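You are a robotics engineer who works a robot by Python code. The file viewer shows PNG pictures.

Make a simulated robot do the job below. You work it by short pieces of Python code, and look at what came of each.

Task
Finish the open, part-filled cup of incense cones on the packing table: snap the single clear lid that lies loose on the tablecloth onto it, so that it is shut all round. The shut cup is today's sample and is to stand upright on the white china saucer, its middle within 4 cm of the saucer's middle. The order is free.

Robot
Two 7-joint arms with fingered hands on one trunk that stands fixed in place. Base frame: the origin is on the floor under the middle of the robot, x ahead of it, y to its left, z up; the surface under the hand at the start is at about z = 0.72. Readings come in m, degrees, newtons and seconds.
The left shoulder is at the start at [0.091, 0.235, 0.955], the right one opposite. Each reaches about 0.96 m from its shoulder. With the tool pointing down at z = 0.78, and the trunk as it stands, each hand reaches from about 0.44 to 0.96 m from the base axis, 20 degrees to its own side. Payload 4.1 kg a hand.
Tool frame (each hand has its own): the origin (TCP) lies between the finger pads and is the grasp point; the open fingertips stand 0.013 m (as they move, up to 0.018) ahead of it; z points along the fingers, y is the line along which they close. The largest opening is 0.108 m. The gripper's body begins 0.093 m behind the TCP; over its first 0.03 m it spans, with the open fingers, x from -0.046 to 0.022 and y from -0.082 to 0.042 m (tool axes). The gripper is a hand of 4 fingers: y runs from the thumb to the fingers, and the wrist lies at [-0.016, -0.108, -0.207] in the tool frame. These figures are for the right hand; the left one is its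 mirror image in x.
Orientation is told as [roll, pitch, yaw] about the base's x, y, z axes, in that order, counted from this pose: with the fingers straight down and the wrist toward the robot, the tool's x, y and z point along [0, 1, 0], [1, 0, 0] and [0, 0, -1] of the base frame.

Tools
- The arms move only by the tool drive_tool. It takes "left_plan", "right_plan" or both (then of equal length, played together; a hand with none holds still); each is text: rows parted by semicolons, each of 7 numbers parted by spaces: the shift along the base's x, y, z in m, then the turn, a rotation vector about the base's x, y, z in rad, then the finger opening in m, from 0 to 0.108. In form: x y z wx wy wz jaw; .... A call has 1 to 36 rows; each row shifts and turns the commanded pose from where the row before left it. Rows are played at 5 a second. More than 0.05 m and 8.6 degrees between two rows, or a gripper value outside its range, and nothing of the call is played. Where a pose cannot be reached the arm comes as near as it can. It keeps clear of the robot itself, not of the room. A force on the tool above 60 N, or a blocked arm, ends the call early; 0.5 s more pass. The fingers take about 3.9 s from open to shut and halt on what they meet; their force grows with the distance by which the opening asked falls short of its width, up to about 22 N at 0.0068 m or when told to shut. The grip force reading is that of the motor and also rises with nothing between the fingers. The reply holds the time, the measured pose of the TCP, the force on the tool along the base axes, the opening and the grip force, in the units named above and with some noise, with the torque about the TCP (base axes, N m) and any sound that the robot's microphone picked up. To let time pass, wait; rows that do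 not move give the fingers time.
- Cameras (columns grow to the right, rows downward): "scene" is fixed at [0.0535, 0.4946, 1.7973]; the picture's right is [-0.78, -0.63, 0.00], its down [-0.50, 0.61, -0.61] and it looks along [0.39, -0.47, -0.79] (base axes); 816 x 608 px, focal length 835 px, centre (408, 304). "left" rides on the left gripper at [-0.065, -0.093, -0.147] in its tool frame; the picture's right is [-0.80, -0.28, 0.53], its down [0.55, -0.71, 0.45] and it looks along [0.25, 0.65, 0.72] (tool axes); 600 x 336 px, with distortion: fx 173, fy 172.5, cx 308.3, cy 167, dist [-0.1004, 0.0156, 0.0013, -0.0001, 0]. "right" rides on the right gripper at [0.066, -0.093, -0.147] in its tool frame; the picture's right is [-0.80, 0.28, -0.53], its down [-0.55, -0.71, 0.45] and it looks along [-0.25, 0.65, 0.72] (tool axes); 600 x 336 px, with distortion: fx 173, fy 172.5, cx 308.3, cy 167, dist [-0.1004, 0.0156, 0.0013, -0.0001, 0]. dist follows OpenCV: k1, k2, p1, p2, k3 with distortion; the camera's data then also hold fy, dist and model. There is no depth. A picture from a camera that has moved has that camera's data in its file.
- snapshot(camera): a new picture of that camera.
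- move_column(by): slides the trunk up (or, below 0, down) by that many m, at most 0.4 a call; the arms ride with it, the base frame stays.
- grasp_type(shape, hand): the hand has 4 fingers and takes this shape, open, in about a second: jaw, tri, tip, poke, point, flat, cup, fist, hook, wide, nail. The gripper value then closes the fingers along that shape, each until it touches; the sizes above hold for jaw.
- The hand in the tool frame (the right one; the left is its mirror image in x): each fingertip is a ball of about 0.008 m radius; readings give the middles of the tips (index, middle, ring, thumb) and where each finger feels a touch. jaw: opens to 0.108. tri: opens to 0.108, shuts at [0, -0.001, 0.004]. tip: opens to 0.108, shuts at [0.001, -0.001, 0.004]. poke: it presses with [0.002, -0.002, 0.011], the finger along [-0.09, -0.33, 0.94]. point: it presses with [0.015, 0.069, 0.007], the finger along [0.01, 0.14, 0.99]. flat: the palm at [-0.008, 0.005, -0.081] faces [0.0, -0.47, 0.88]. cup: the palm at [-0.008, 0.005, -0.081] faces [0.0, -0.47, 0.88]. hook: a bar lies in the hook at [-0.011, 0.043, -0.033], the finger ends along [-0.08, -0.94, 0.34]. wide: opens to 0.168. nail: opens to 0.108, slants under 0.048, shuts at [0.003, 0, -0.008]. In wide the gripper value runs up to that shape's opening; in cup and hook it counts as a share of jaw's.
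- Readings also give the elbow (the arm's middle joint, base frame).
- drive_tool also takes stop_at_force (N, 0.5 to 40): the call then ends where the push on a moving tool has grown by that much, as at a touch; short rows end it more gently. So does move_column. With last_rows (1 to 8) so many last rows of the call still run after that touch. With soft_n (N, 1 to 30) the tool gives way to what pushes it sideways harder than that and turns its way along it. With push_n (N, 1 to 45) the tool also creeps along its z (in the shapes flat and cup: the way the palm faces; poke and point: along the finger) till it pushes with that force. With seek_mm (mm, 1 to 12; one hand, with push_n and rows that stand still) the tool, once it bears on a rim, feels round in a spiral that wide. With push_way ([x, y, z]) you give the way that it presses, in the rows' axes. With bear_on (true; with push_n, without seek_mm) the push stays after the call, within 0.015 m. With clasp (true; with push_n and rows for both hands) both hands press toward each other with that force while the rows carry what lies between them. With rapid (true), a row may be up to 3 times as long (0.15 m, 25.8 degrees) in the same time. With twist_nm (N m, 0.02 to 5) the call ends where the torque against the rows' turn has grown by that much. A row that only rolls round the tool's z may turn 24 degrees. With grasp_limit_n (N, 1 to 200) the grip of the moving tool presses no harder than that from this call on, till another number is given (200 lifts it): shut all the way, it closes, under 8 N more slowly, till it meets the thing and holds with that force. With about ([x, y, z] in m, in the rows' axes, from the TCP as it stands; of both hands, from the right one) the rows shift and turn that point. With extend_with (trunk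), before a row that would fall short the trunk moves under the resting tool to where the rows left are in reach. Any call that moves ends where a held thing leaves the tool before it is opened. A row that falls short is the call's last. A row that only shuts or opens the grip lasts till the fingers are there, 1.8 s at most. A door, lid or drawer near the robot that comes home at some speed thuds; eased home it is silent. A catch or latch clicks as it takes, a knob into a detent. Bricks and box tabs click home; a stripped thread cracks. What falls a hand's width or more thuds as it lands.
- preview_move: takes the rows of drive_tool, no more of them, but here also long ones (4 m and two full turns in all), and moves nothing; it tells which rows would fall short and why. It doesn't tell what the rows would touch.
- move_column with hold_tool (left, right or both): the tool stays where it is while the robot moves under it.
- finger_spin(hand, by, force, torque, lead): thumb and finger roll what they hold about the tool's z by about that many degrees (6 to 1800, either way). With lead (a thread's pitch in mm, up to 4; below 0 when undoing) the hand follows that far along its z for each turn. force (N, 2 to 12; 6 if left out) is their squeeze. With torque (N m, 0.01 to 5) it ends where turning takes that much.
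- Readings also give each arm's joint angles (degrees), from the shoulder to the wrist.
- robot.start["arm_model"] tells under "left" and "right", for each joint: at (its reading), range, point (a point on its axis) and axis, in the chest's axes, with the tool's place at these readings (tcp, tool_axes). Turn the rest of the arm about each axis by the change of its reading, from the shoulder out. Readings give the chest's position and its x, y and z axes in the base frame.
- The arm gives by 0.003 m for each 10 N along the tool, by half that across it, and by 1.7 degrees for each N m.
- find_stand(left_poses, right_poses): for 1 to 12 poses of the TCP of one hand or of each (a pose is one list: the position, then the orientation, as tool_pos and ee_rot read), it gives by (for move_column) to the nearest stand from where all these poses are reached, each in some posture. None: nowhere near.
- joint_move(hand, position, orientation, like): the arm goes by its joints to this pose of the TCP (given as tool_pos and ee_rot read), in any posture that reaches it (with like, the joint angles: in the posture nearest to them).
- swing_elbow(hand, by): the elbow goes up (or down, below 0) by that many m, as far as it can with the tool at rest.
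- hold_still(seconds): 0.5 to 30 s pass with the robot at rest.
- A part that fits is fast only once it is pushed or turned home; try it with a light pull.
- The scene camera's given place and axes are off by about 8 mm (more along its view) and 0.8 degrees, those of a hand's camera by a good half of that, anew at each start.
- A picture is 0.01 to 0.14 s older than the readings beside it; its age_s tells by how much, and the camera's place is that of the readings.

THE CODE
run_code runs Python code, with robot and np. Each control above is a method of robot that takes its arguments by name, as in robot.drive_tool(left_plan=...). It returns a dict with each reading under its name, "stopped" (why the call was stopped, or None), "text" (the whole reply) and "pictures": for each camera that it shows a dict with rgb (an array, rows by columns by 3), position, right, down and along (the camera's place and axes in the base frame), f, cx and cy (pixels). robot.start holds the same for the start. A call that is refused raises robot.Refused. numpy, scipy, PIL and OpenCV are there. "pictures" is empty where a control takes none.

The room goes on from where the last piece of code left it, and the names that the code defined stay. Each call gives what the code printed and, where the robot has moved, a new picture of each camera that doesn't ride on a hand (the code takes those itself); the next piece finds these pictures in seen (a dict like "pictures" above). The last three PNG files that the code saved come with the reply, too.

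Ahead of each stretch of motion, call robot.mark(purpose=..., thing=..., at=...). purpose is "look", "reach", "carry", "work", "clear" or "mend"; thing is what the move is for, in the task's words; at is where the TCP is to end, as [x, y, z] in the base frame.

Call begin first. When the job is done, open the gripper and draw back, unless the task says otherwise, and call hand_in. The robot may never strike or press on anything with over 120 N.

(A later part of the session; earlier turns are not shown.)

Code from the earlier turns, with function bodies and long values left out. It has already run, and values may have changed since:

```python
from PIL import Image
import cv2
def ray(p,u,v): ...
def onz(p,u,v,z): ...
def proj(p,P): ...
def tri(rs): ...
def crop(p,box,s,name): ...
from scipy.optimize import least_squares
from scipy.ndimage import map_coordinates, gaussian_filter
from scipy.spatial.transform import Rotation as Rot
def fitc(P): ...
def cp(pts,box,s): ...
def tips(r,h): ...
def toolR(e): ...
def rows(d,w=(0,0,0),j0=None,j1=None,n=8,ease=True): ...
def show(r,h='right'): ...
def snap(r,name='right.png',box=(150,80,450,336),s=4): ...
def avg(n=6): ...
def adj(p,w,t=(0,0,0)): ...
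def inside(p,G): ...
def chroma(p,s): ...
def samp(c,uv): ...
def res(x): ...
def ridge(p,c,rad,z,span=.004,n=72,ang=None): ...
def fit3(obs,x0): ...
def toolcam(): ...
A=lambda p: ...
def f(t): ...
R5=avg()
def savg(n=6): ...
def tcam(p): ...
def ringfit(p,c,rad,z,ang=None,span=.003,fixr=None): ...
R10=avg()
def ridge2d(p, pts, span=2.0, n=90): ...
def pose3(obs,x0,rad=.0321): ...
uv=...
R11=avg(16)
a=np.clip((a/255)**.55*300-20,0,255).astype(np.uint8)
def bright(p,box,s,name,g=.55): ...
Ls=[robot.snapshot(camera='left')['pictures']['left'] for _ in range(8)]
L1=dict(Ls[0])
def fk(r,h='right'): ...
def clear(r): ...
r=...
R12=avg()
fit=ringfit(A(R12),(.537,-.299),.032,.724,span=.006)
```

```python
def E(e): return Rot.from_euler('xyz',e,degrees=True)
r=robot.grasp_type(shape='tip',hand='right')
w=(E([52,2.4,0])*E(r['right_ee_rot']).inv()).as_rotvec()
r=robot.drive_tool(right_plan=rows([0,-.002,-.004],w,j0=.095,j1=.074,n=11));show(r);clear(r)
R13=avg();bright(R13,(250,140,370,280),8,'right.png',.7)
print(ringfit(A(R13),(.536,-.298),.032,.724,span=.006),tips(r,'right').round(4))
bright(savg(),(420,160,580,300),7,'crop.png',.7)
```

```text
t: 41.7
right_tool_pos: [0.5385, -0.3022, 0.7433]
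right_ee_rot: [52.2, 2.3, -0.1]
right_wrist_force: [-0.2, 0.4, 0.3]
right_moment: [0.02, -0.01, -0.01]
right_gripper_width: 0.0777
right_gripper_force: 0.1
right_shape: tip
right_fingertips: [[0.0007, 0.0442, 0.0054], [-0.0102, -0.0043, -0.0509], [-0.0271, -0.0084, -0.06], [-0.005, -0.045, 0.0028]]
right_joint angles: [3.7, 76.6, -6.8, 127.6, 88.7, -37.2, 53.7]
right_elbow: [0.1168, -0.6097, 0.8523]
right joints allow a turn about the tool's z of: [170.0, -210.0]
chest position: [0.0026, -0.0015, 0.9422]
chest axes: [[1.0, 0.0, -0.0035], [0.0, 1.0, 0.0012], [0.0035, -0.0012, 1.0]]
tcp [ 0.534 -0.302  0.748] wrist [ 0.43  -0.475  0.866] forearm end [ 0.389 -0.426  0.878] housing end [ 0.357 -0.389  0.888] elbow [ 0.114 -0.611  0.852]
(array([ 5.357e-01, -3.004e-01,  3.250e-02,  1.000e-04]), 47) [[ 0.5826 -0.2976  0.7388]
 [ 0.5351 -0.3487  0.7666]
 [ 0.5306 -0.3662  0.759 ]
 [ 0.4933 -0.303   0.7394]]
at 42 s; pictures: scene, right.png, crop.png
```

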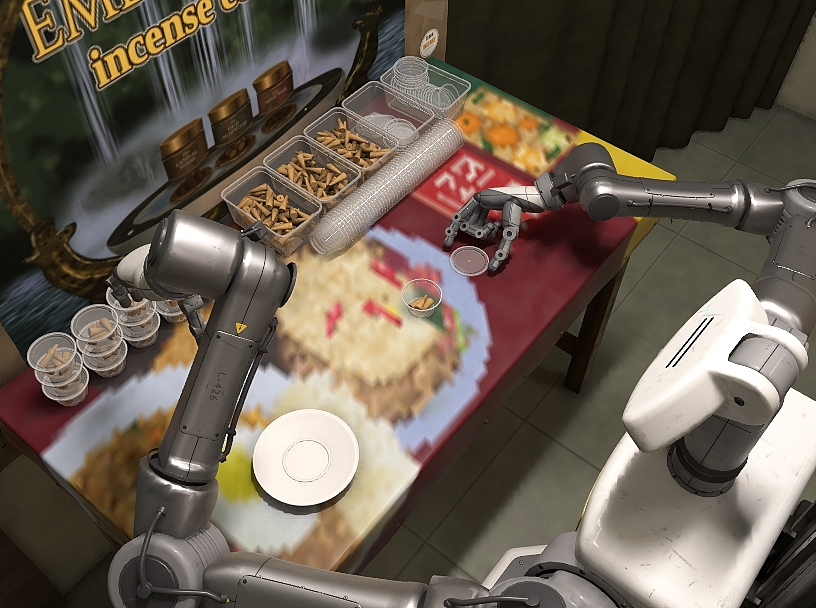

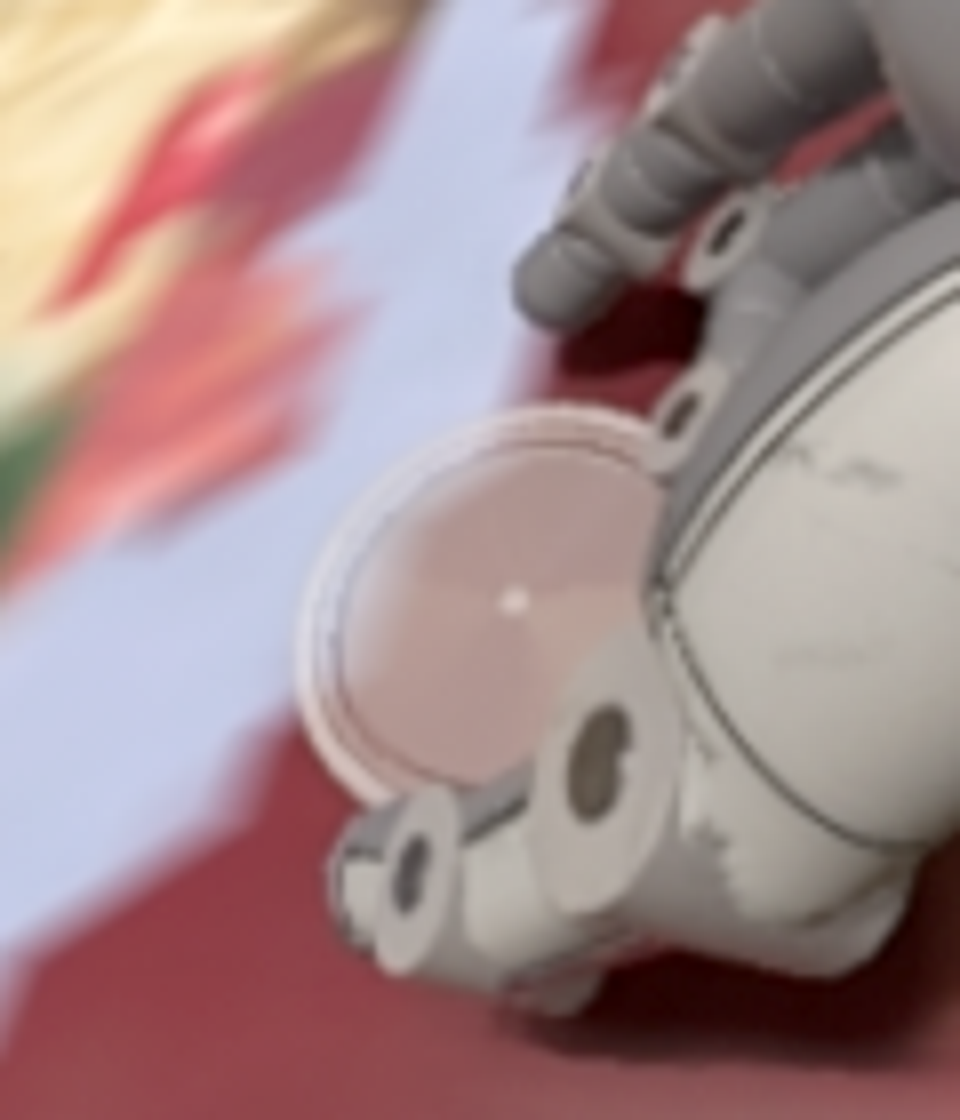

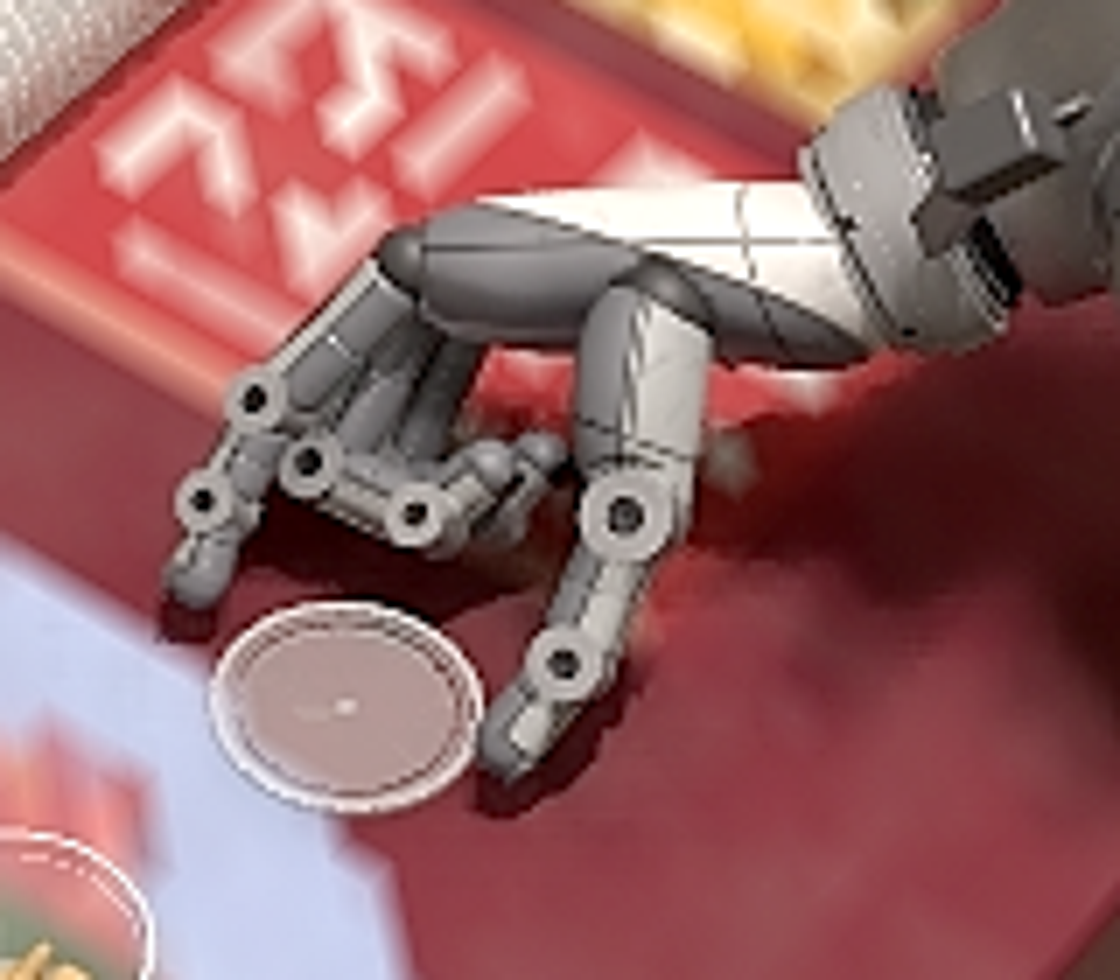

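```python
w=(E([60,2.0,0])*E([52,2.4,0]).inv()).as_rotvec()
pl=rows([-.003,-.0005,-.007],w,j0=.074,j1=.074,n=4,ease=False)+'; '+rows([0,0,-.008],j0=.074,j1=.074,n=8,ease=False)
r=robot.drive_tool(right_plan=pl,stop_at_force=2.5);show(r)
r=robot.drive_tool(right_plan='; '.join(['0 0 0 0 0 0 0.074']*4),push_n=4,push_way=[0,0,-1]);show(r);clear(r)
def touches(r): 
    return [None if t is None else (np.array(r['right_tool_pos'])+toolR(r['right_ee_rot'])@t).round(4) for t in r.get('right_touch',[])]
R14=avg();bright(R14,(250,140,370,280),8,'right.png',.7)
print(ringfit(A(R14),(.536,-.300),.032,.725,span=.004),tips(r,'right').round(4),touches(r))
bright(savg(),(420,160,580,300),7,'crop.png',.7)
```

```text
t: 43.4
right_tool_pos: [0.5343, -0.3023, 0.7377]
right_ee_rot: [59.8, 1.7, -0.2]
right_wrist_force: [-0.3, -0.1, 1.2]
right_moment: [-0.06, -0.06, 0.02]
right_gripper_width: 0.0778
right_gripper_force: 0.1
right_shape: tip
right_fingertips: [[0.0007, 0.0442, 0.0054], [-0.0102, -0.0043, -0.0509], [-0.0271, -0.0084, -0.06], [-0.005, -0.045, 0.0028]]
right_touch: [-, -, [-0.0387, 0.027, -0.0338], -]
right_joint angles: [0.2, 72.7, -3.5, 125.4, 97.0, -34.8, 46.6]
right_elbow: [0.1027, -0.6063, 0.8242]
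right joints allow a turn about the tool's z of: [170.0, -200.0]
chest position: [0.0025, -0.0014, 0.9422]
chest axes: [[1.0, 0.0, -0.0034], [0.0, 1.0, 0.001], [0.0034, -0.001, 1.0]]
stopped in row 6 (right hand): the force on the tool changed by as much as was asked; the commanded pose now lies on the row's line, as far along as the tool got
t: 44.6
right_tool_pos: [0.5343, -0.3023, 0.7375]
right_ee_rot: [59.7, 1.7, -0.3]
right_wrist_force: [-1.0, 1.0, 3.0]
right_mean force: [-1.05, 0.26, 2.84]
right_moment: [-0.15, -0.05, -0.08]
right_gripper_width: 0.0778
right_gripper_force: 0.0
right_shape: tip
right_fingertips: [[0.0007, 0.0442, 0.0054], [-0.0102, -0.0043, -0.0509], [-0.0271, -0.0084, -0.06], [-0.005, -0.045, 0.0028]]
right_touch: [-, -, [-0.0379, 0.0269, -0.0336], -]
right_joint angles: [0.2, 72.7, -3.6, 125.4, 96.7, -34.8, 46.8]
right_elbow: [0.1016, -0.6035, 0.8278]
right joints allow a turn about the tool's z of: [170.0, -200.0]
chest position: [0.0028, -0.0008, 0.9402]
chest axes: [[1.0, 0.0, -0.0032], [0.0, 1.0, 0.0009], [0.0032, -0.0009, 1.0]]
tcp [ 0.532 -0.302  0.74 ] wrist [ 0.425 -0.488  0.833] forearm end [ 0.388 -0.44   0.858] housing end [ 0.36  -0.404  0.877] elbow [ 0.102 -0.604  0.825]
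(array([ 5.354e-01, -3.000e-01,  3.180e-02,  2.000e-04]), 47) [[ 0.5784 -0.2975  0.7341]
 [ 0.5302 -0.3514  0.7545]
 [ 0.5258 -0.3677  0.7446]
 [ 0.4891 -0.3022  0.7331]] [None, None, array([ 0.5605, -0.3506,  0.7209]), None]
at 45 s; pictures: scene, right.png, crop.png
```

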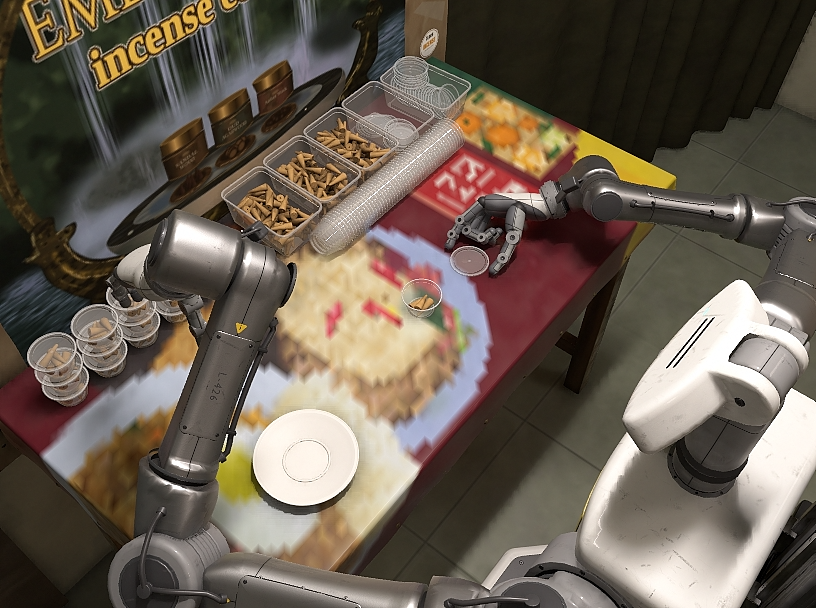

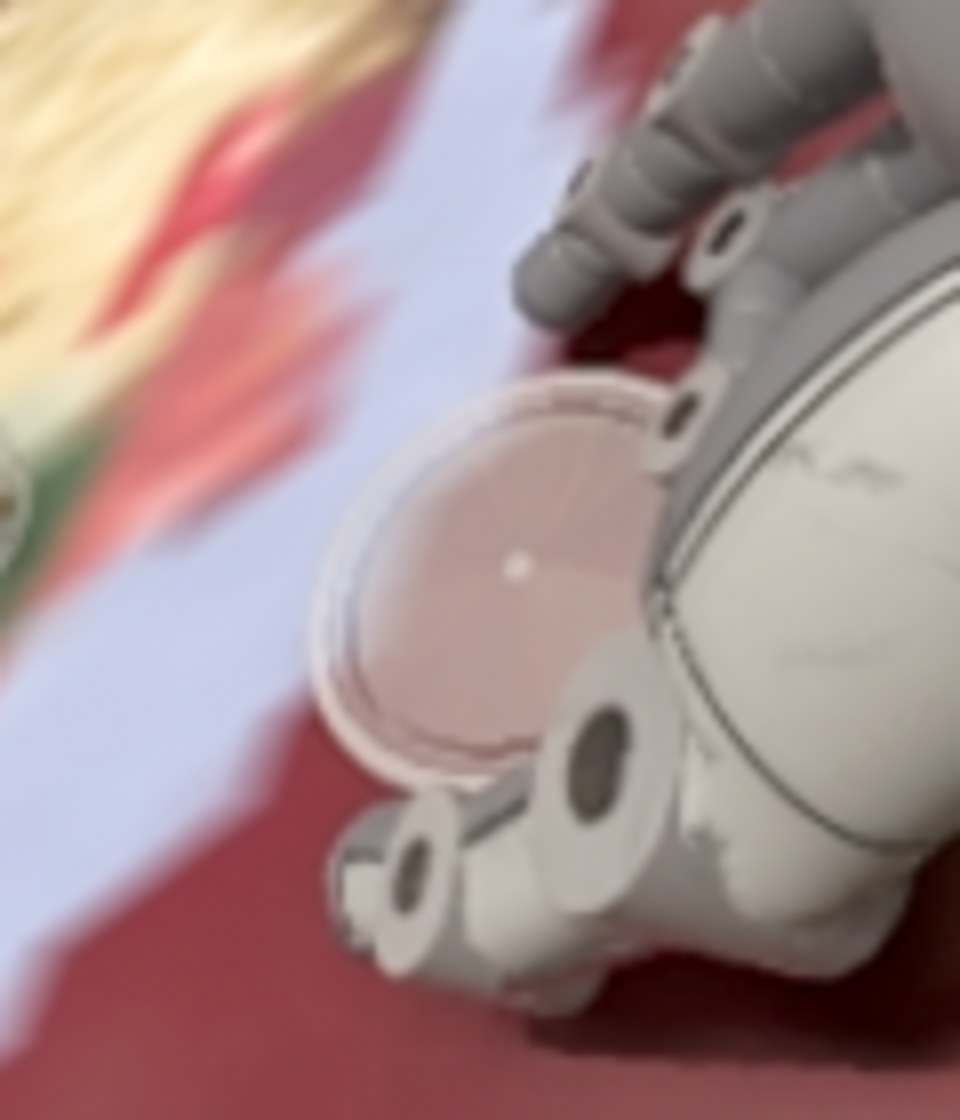

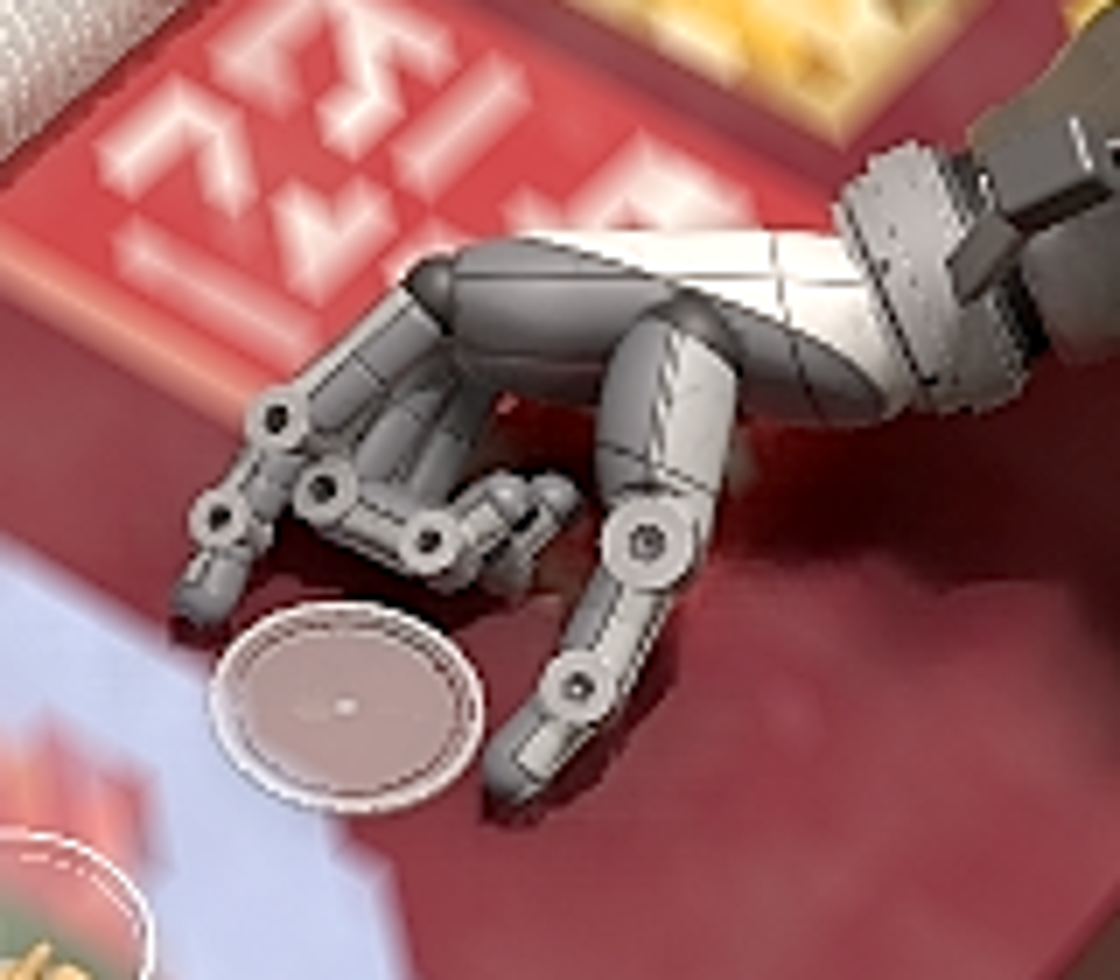

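```python
w=(E([51.5,2.0,0])*E([60,1.7,0]).inv()).as_rotvec()
r=robot.drive_tool(right_plan=rows([.001,0,-.003],w,j0=.074,j1=.068,n=3,ease=False))
r=robot.drive_tool(right_plan='; '.join(['0 0 0 0 0 0 0.068']*5),push_n=4,push_way=[0,0,-1]);show(r)
R14=avg();bright(R14,(250,140,370,280),8,'right.png',.7)
print(ringfit(A(R14),(.536,-.300),.032,.725,span=.004),tips(r,'right').round(4),touches(r))
bright(savg(),(420,160,580,300),7,'crop.png',.7)
```

```text
t: 46.8
right_tool_pos: [0.5359, -0.3038, 0.7337]
right_ee_rot: [51.7, 2.3, -0.3]
right_wrist_force: [0.8, -1.0, 5.4]
right_mean force: [0.6, -0.47, 3.75]
right_moment: [0.0, 0.22, 0.05]
right_gripper_width: 0.0705
right_gripper_force: 0.1
right_shape: tip
right_fingertips: [[0.0003, 0.0412, 0.0036], [-0.0102, -0.0043, -0.0509], [-0.0272, -0.0083, -0.06], [-0.0046, -0.0428, 0.0026]]
right_touch: [-, -, -, [-0.0114, -0.0466, 0.0129]]
right_joint angles: [3.1, 76.3, -7.5, 127.5, 87.6, -36.7, 53.4]
right_elbow: [0.114, -0.6106, 0.8491]
right joints allow a turn about the tool's z of: [170.0, -210.0]
chest position: [0.0029, -0.0009, 0.9402]
chest axes: [[1.0, -0.0001, -0.0033], [0.0001, 1.0, 0.001], [0.0033, -0.001, 1.0]]
(array([ 5.341e-01, -3.010e-01,  3.190e-02,  2.000e-04]), 56) [[ 0.577  -0.301   0.7301]
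 [ 0.5323 -0.35    0.7574]
 [ 0.5279 -0.3677  0.7499]
 [ 0.4929 -0.3044  0.7302]] [None, None, None, array([ 0.4887, -0.3005,  0.7186])]
at 47 s; pictures: scene, right.png, crop.png
```

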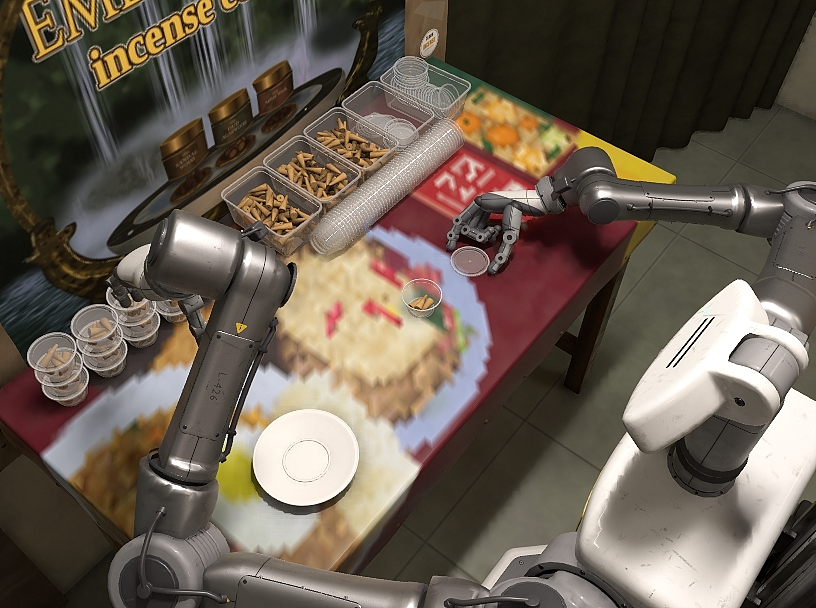

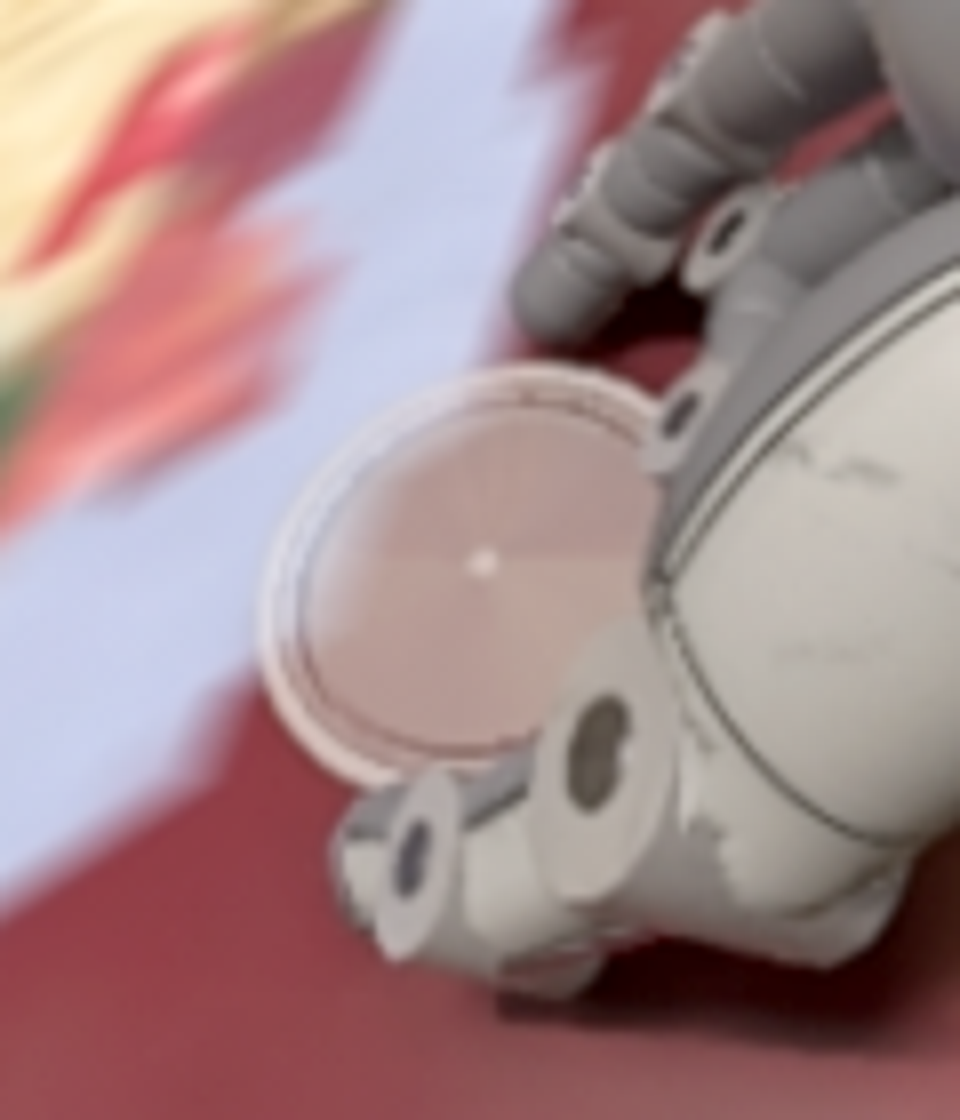

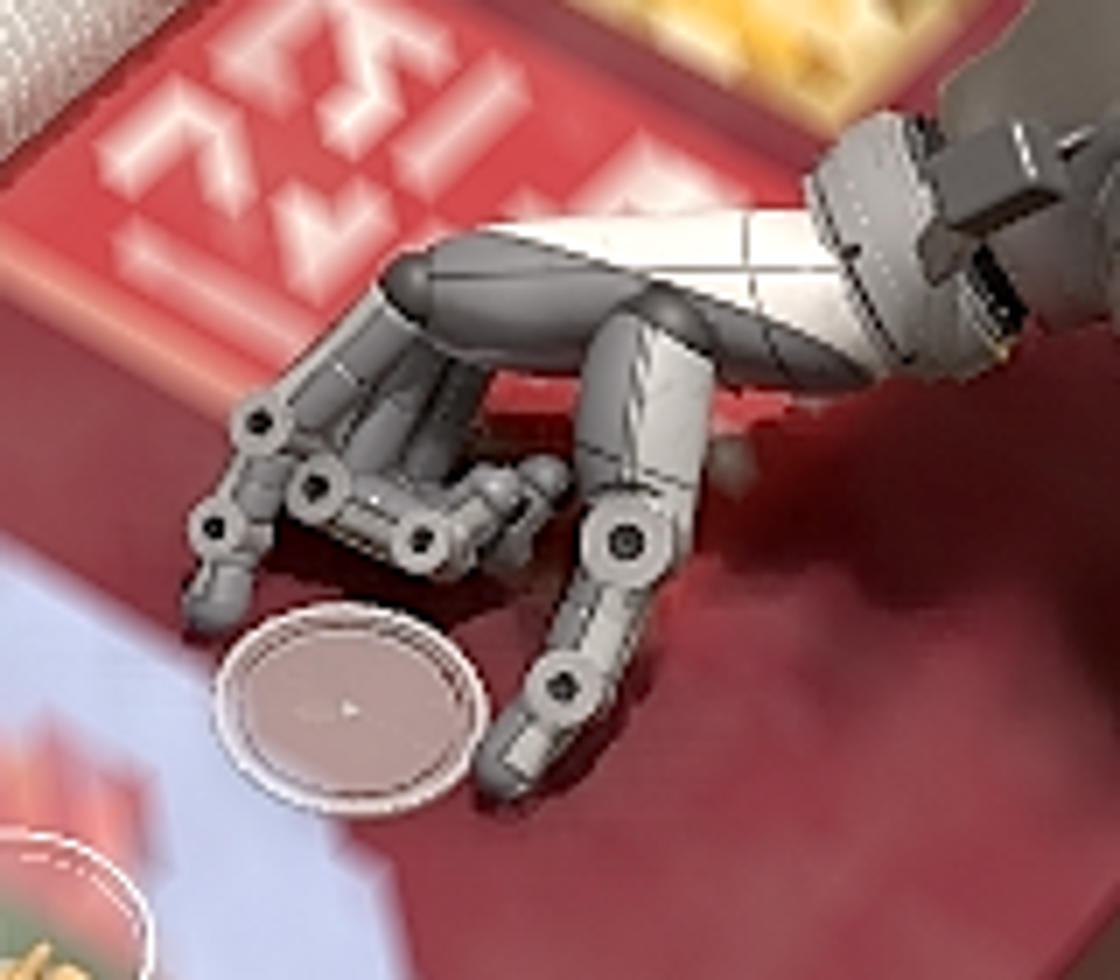

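```python
r=robot.drive_tool(right_plan='0 0.0005 -0.0003 0 0.008 0 0.068; 0 0.0005 -0.0003 0 0.008 0 0.068; 0 0 0 0 0 0 0.068',push_n=5,push_way=[0,0,-1]);print(r['right_ee_rot'],r['right_moment'],r.get('right_touch'),touches(r))
r=robot.drive_tool(right_plan='; '.join(['0 0 0 0 0 0 0.054']*3),push_n=4,push_way=[0,0,-1],grasp_limit_n=3);show(r)
R15=avg();bright(R15,(250,140,370,280),8,'right.png',.7)
print(ringfit(A(R15),(.535,-.301),.032,.725,span=.004),tips(r,'right').round(4),touches(r))
S15=savg();bright(S15,(430,210,530,290),11,'crop.png',.7)
```

```text
[51.6, 2.6, -0.3] [0.02, -0.09, -0.03] [[-0.0056, 0.0435, 0.0121], None, None, [-0.0115, -0.0454, 0.0122]] [array([ 0.5788, -0.2965,  0.7182]), None, None, array([ 0.4898, -0.2996,  0.7176])]
t: 48.9
right_tool_pos: [0.5363, -0.3022, 0.7319]
right_ee_rot: [51.6, 2.9, -0.2]
right_wrist_force: [0.4, 0.6, 3.0]
right_mean force: [0.13, -0.4, 3.53]
right_moment: [0.03, -0.03, -0.02]
right_gripper_width: 0.063
right_gripper_force: 3.0
right_shape: tip
right_fingertips: [[0.0017, 0.0365, 0.0055], [-0.01, -0.0033, -0.0572], [-0.0271, -0.0054, -0.0657], [-0.004, -0.0376, 0.0029]]
right_touch: [[-0.0038, 0.037, 0.0112], -, -, [-0.0092, -0.036, 0.01]]
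right_joint angles: [3.6, 76.4, -7.9, 127.5, 87.6, -37.2, 53.9]
right_elbow: [0.1157, -0.6111, 0.8484]
right joints allow a turn about the tool's z of: [170.0, -210.0]
chest position: [0.003, -0.0008, 0.9402]
chest axes: [[1.0, 0.0, -0.0034], [0.0, 1.0, 0.001], [0.0034, -0.001, 1.0]]
(array([ 5.342e-01, -2.982e-01,  3.200e-02,  1.000e-04]), 52) [[ 0.5727 -0.297   0.728 ]
 [ 0.5342 -0.3532  0.7597]
 [ 0.5317 -0.3705  0.7517]
 [ 0.4985 -0.3023  0.7289]] [array([ 0.5728, -0.2959,  0.7201]), None, None, array([ 0.4997, -0.2999,  0.7203])]
at 49 s; pictures: scene, right.png, crop.png
```

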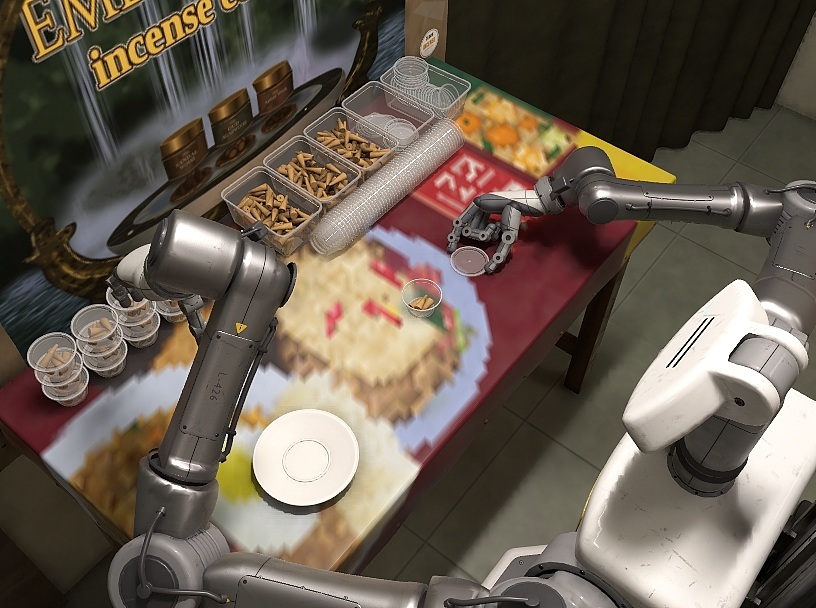

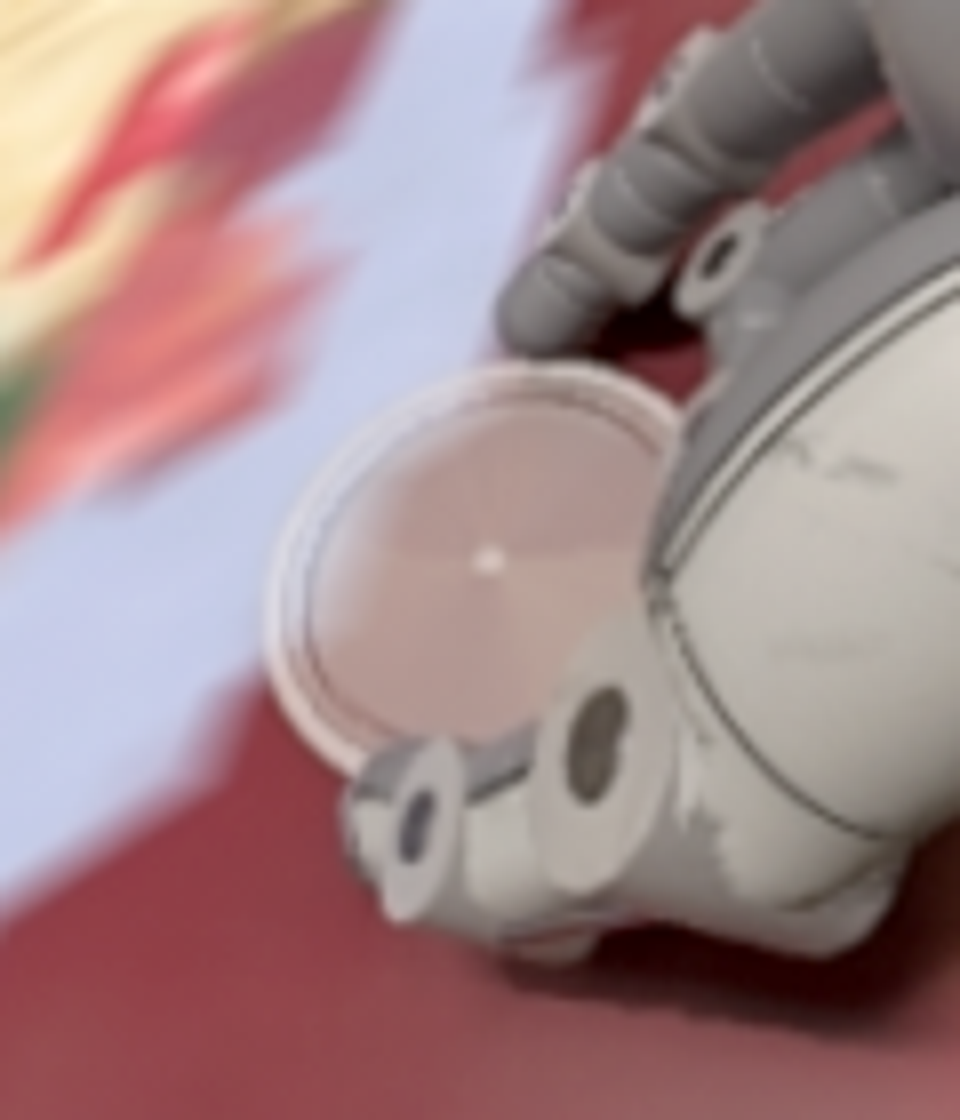

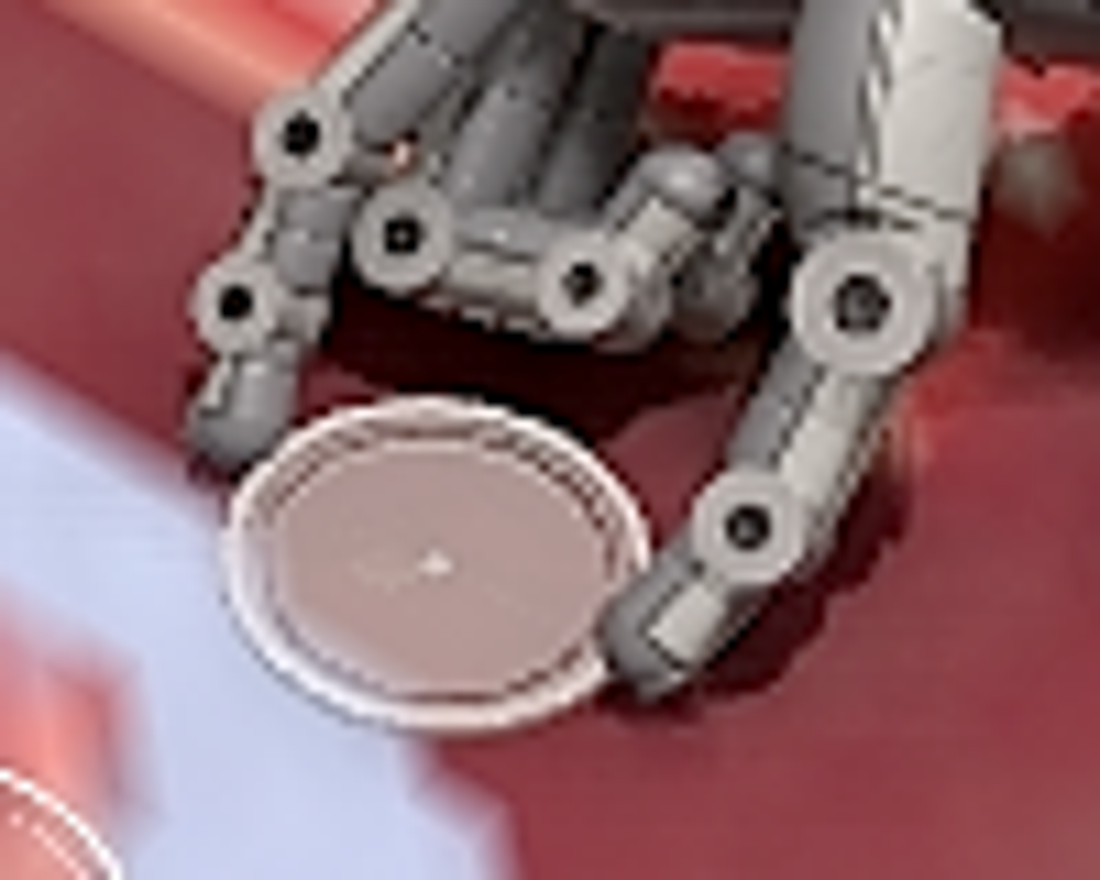

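```python
robot.mark(purpose='carry',thing='clear lid',at=[0.54,-0.172,0.775])
r=robot.drive_tool(right_plan='0 0 0.001 0 0 0 0.054; 0 0 0.002 0 0 0 0.054; 0 0 0.003 0 0 0 0.054; 0 0 0.004 0 0 0 0.054; 0 0 0.003 0 0 0 0.054');show(r)
R16=avg();bright(R16,(250,140,370,280),8,'right.png',.7)
print(tips(r,'right').round(4),touches(r))
S16=savg();bright(S16,(430,210,530,290),11,'crop.png',.7)
```

```text
t: 50.0
right_tool_pos: [0.5355, -0.3021, 0.743]
right_ee_rot: [51.6, 3.1, -0.1]
right_wrist_force: [-0.1, -0.4, -0.8]
right_moment: [-0.02, 0.01, -0.01]
right_gripper_width: 0.0536
right_gripper_force: 0.1
right_shape: tip
right_fingertips: [[-0.0006, 0.0346, 0.0035], [-0.0096, -0.0042, -0.0521], [-0.0271, -0.0069, -0.0611], [-0.0028, -0.0347, 0.0031]]
right_joint angles: [3.9, 77.2, -7.1, 127.9, 88.2, -37.6, 54.7]
right_elbow: [0.1169, -0.6098, 0.8551]
right joints allow a turn about the tool's z of: [170.0, -210.0]
chest position: [0.0031, -0.0009, 0.9402]
chest axes: [[1.0, 0.0, -0.0035], [0.0, 1.0, 0.001], [0.0035, -0.001, 1.0]]
stopped in row 5 (right hand): the held thing left the tool; the commanded pose is now the measured one
[[ 0.5699 -0.2998  0.7385]
 [ 0.5326 -0.3489  0.768 ]
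 [ 0.5294 -0.3668  0.7601]
 [ 0.5006 -0.3013  0.7408]] []
at 50 s; pictures: scene, right.png, crop.png
```

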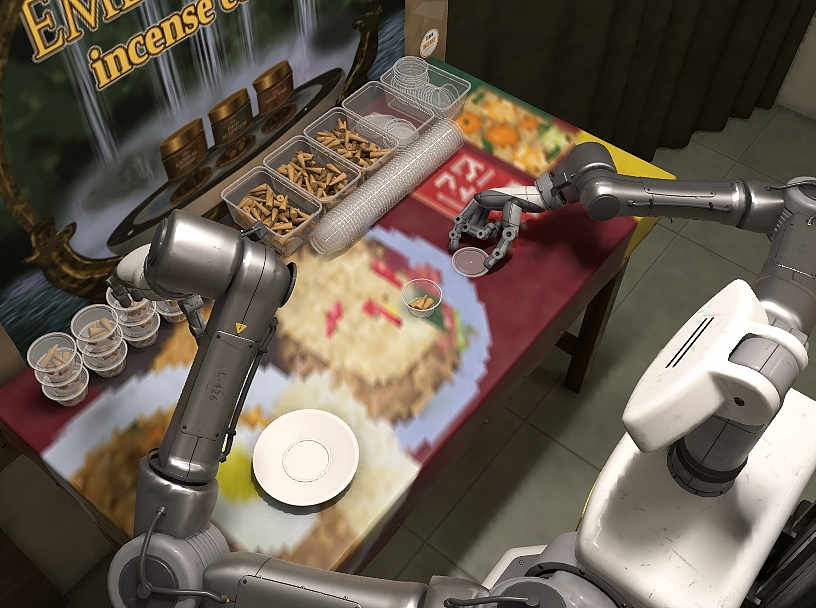

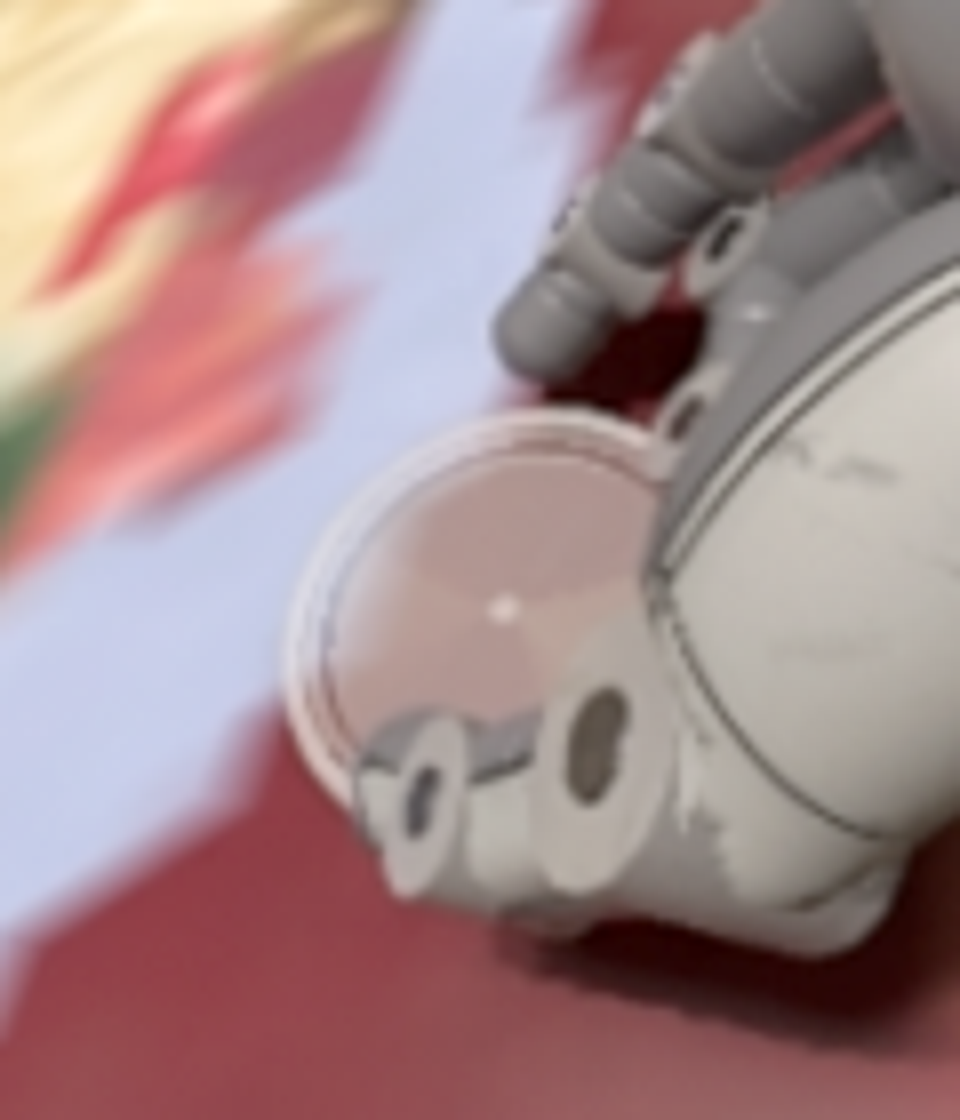

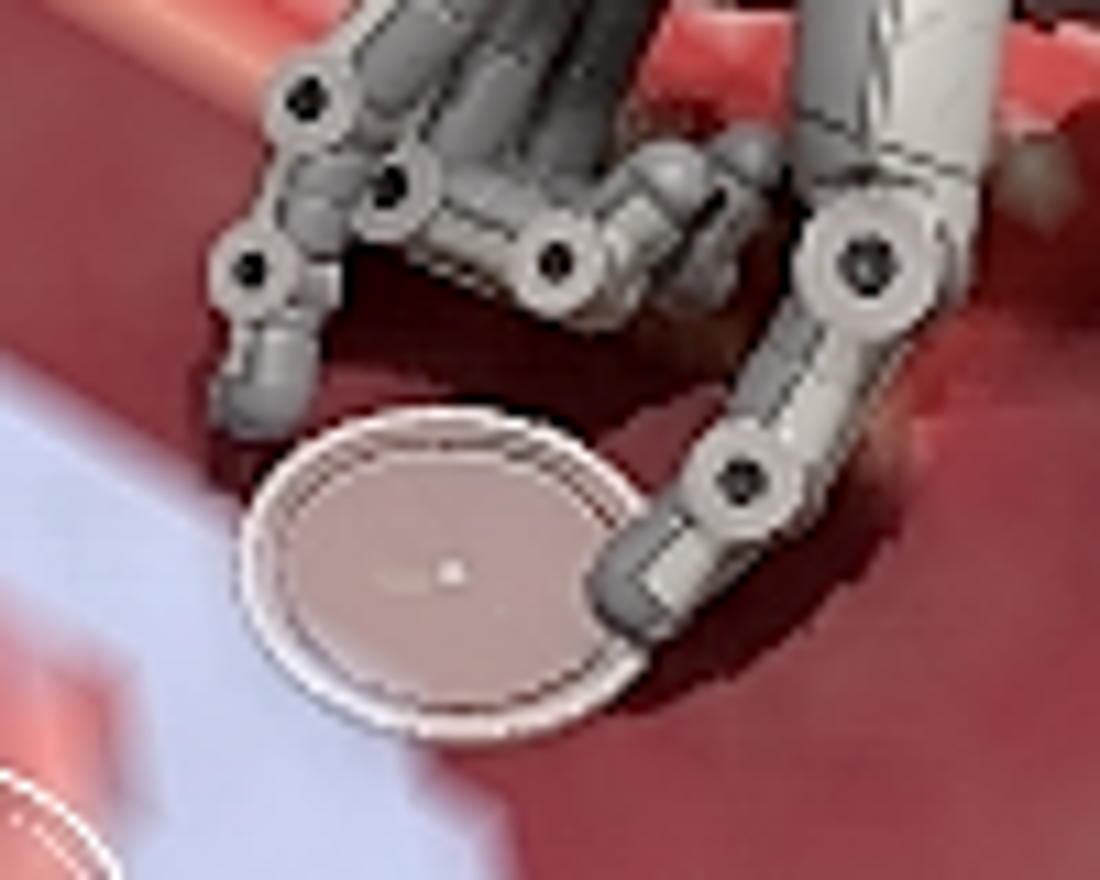

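```python
fit=ringfit(A(R16),(.532,-.300),.032,.724,span=.004);print(fit)
mid=tips(r,'right')[[0,3]].mean(0);d=fit[0][:2]+[.0014,-.002]-mid[:2];print(d)
robot.mark(purpose='mend',thing='clear lid',at=[0.533,-0.302,0.733])
r=robot.drive_tool(right_plan=rows([d[0],d[1],-.008],[0,-.018,0],j0=.054,j1=.054,n=3,ease=False))
r=robot.drive_tool(right_plan='; '.join(['0 0 0 0 0 0 0.054']*5),push_n=3.5,push_way=[0,0,-1]);show(r)
R17=avg();bright(R17,(250,140,370,280),8,'right.png',.7)
print(ringfit(A(R17),(.532,-.300),.032,.724,span=.004),tips(r,'right').round(4),touches(r))
S17=savg();bright(S17,(430,210,530,290),11,'crop.png',.7)
```

```text
(array([ 5.316e-01, -2.982e-01,  3.230e-02,  2.000e-04]), 48)
[-0.00226985  0.00036936]
t: 52.2
right_tool_pos: [0.5339, -0.3027, 0.7339]
right_ee_rot: [51.4, 2.3, -0.1]
right_wrist_force: [-0.4, 0.5, 4.9]
right_mean force: [-0.12, 0.16, 2.52]
right_moment: [0.01, 0.02, -0.01]
right_gripper_width: 0.0555
right_gripper_force: 0.1
right_shape: tip
right_fingertips: [[-0.0003, 0.0347, 0.0042], [-0.01, -0.0039, -0.0513], [-0.0269, -0.0081, -0.0599], [-0.0028, -0.0347, 0.0031]]
right_touch: [[-0.0038, 0.0317, 0.0082], -, -, [-0.009, -0.0345, 0.0076]]
right_joint angles: [2.8, 76.5, -7.4, 127.9, 87.3, -36.6, 53.6]
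right_elbow: [0.1126, -0.6095, 0.8475]
right joints allow a turn about the tool's z of: [170.0, -210.0]
chest position: [0.0029, -0.0008, 0.9402]
chest axes: [[1.0, 0.0, -0.0033], [0.0, 1.0, 0.0009], [0.0033, -0.0009, 1.0]]
(array([ 5.322e-01, -2.989e-01,  3.240e-02,  2.000e-04]), 49) [[ 0.5685 -0.2997  0.7297]
 [ 0.5309 -0.349   0.7582]
 [ 0.5264 -0.3663  0.7506]
 [ 0.4991 -0.302   0.7312]] [array([ 0.5653, -0.2987,  0.7245]), None, None, array([ 0.499 , -0.3023,  0.7235])]
at 52 s; pictures: scene, right.png, crop.png
```

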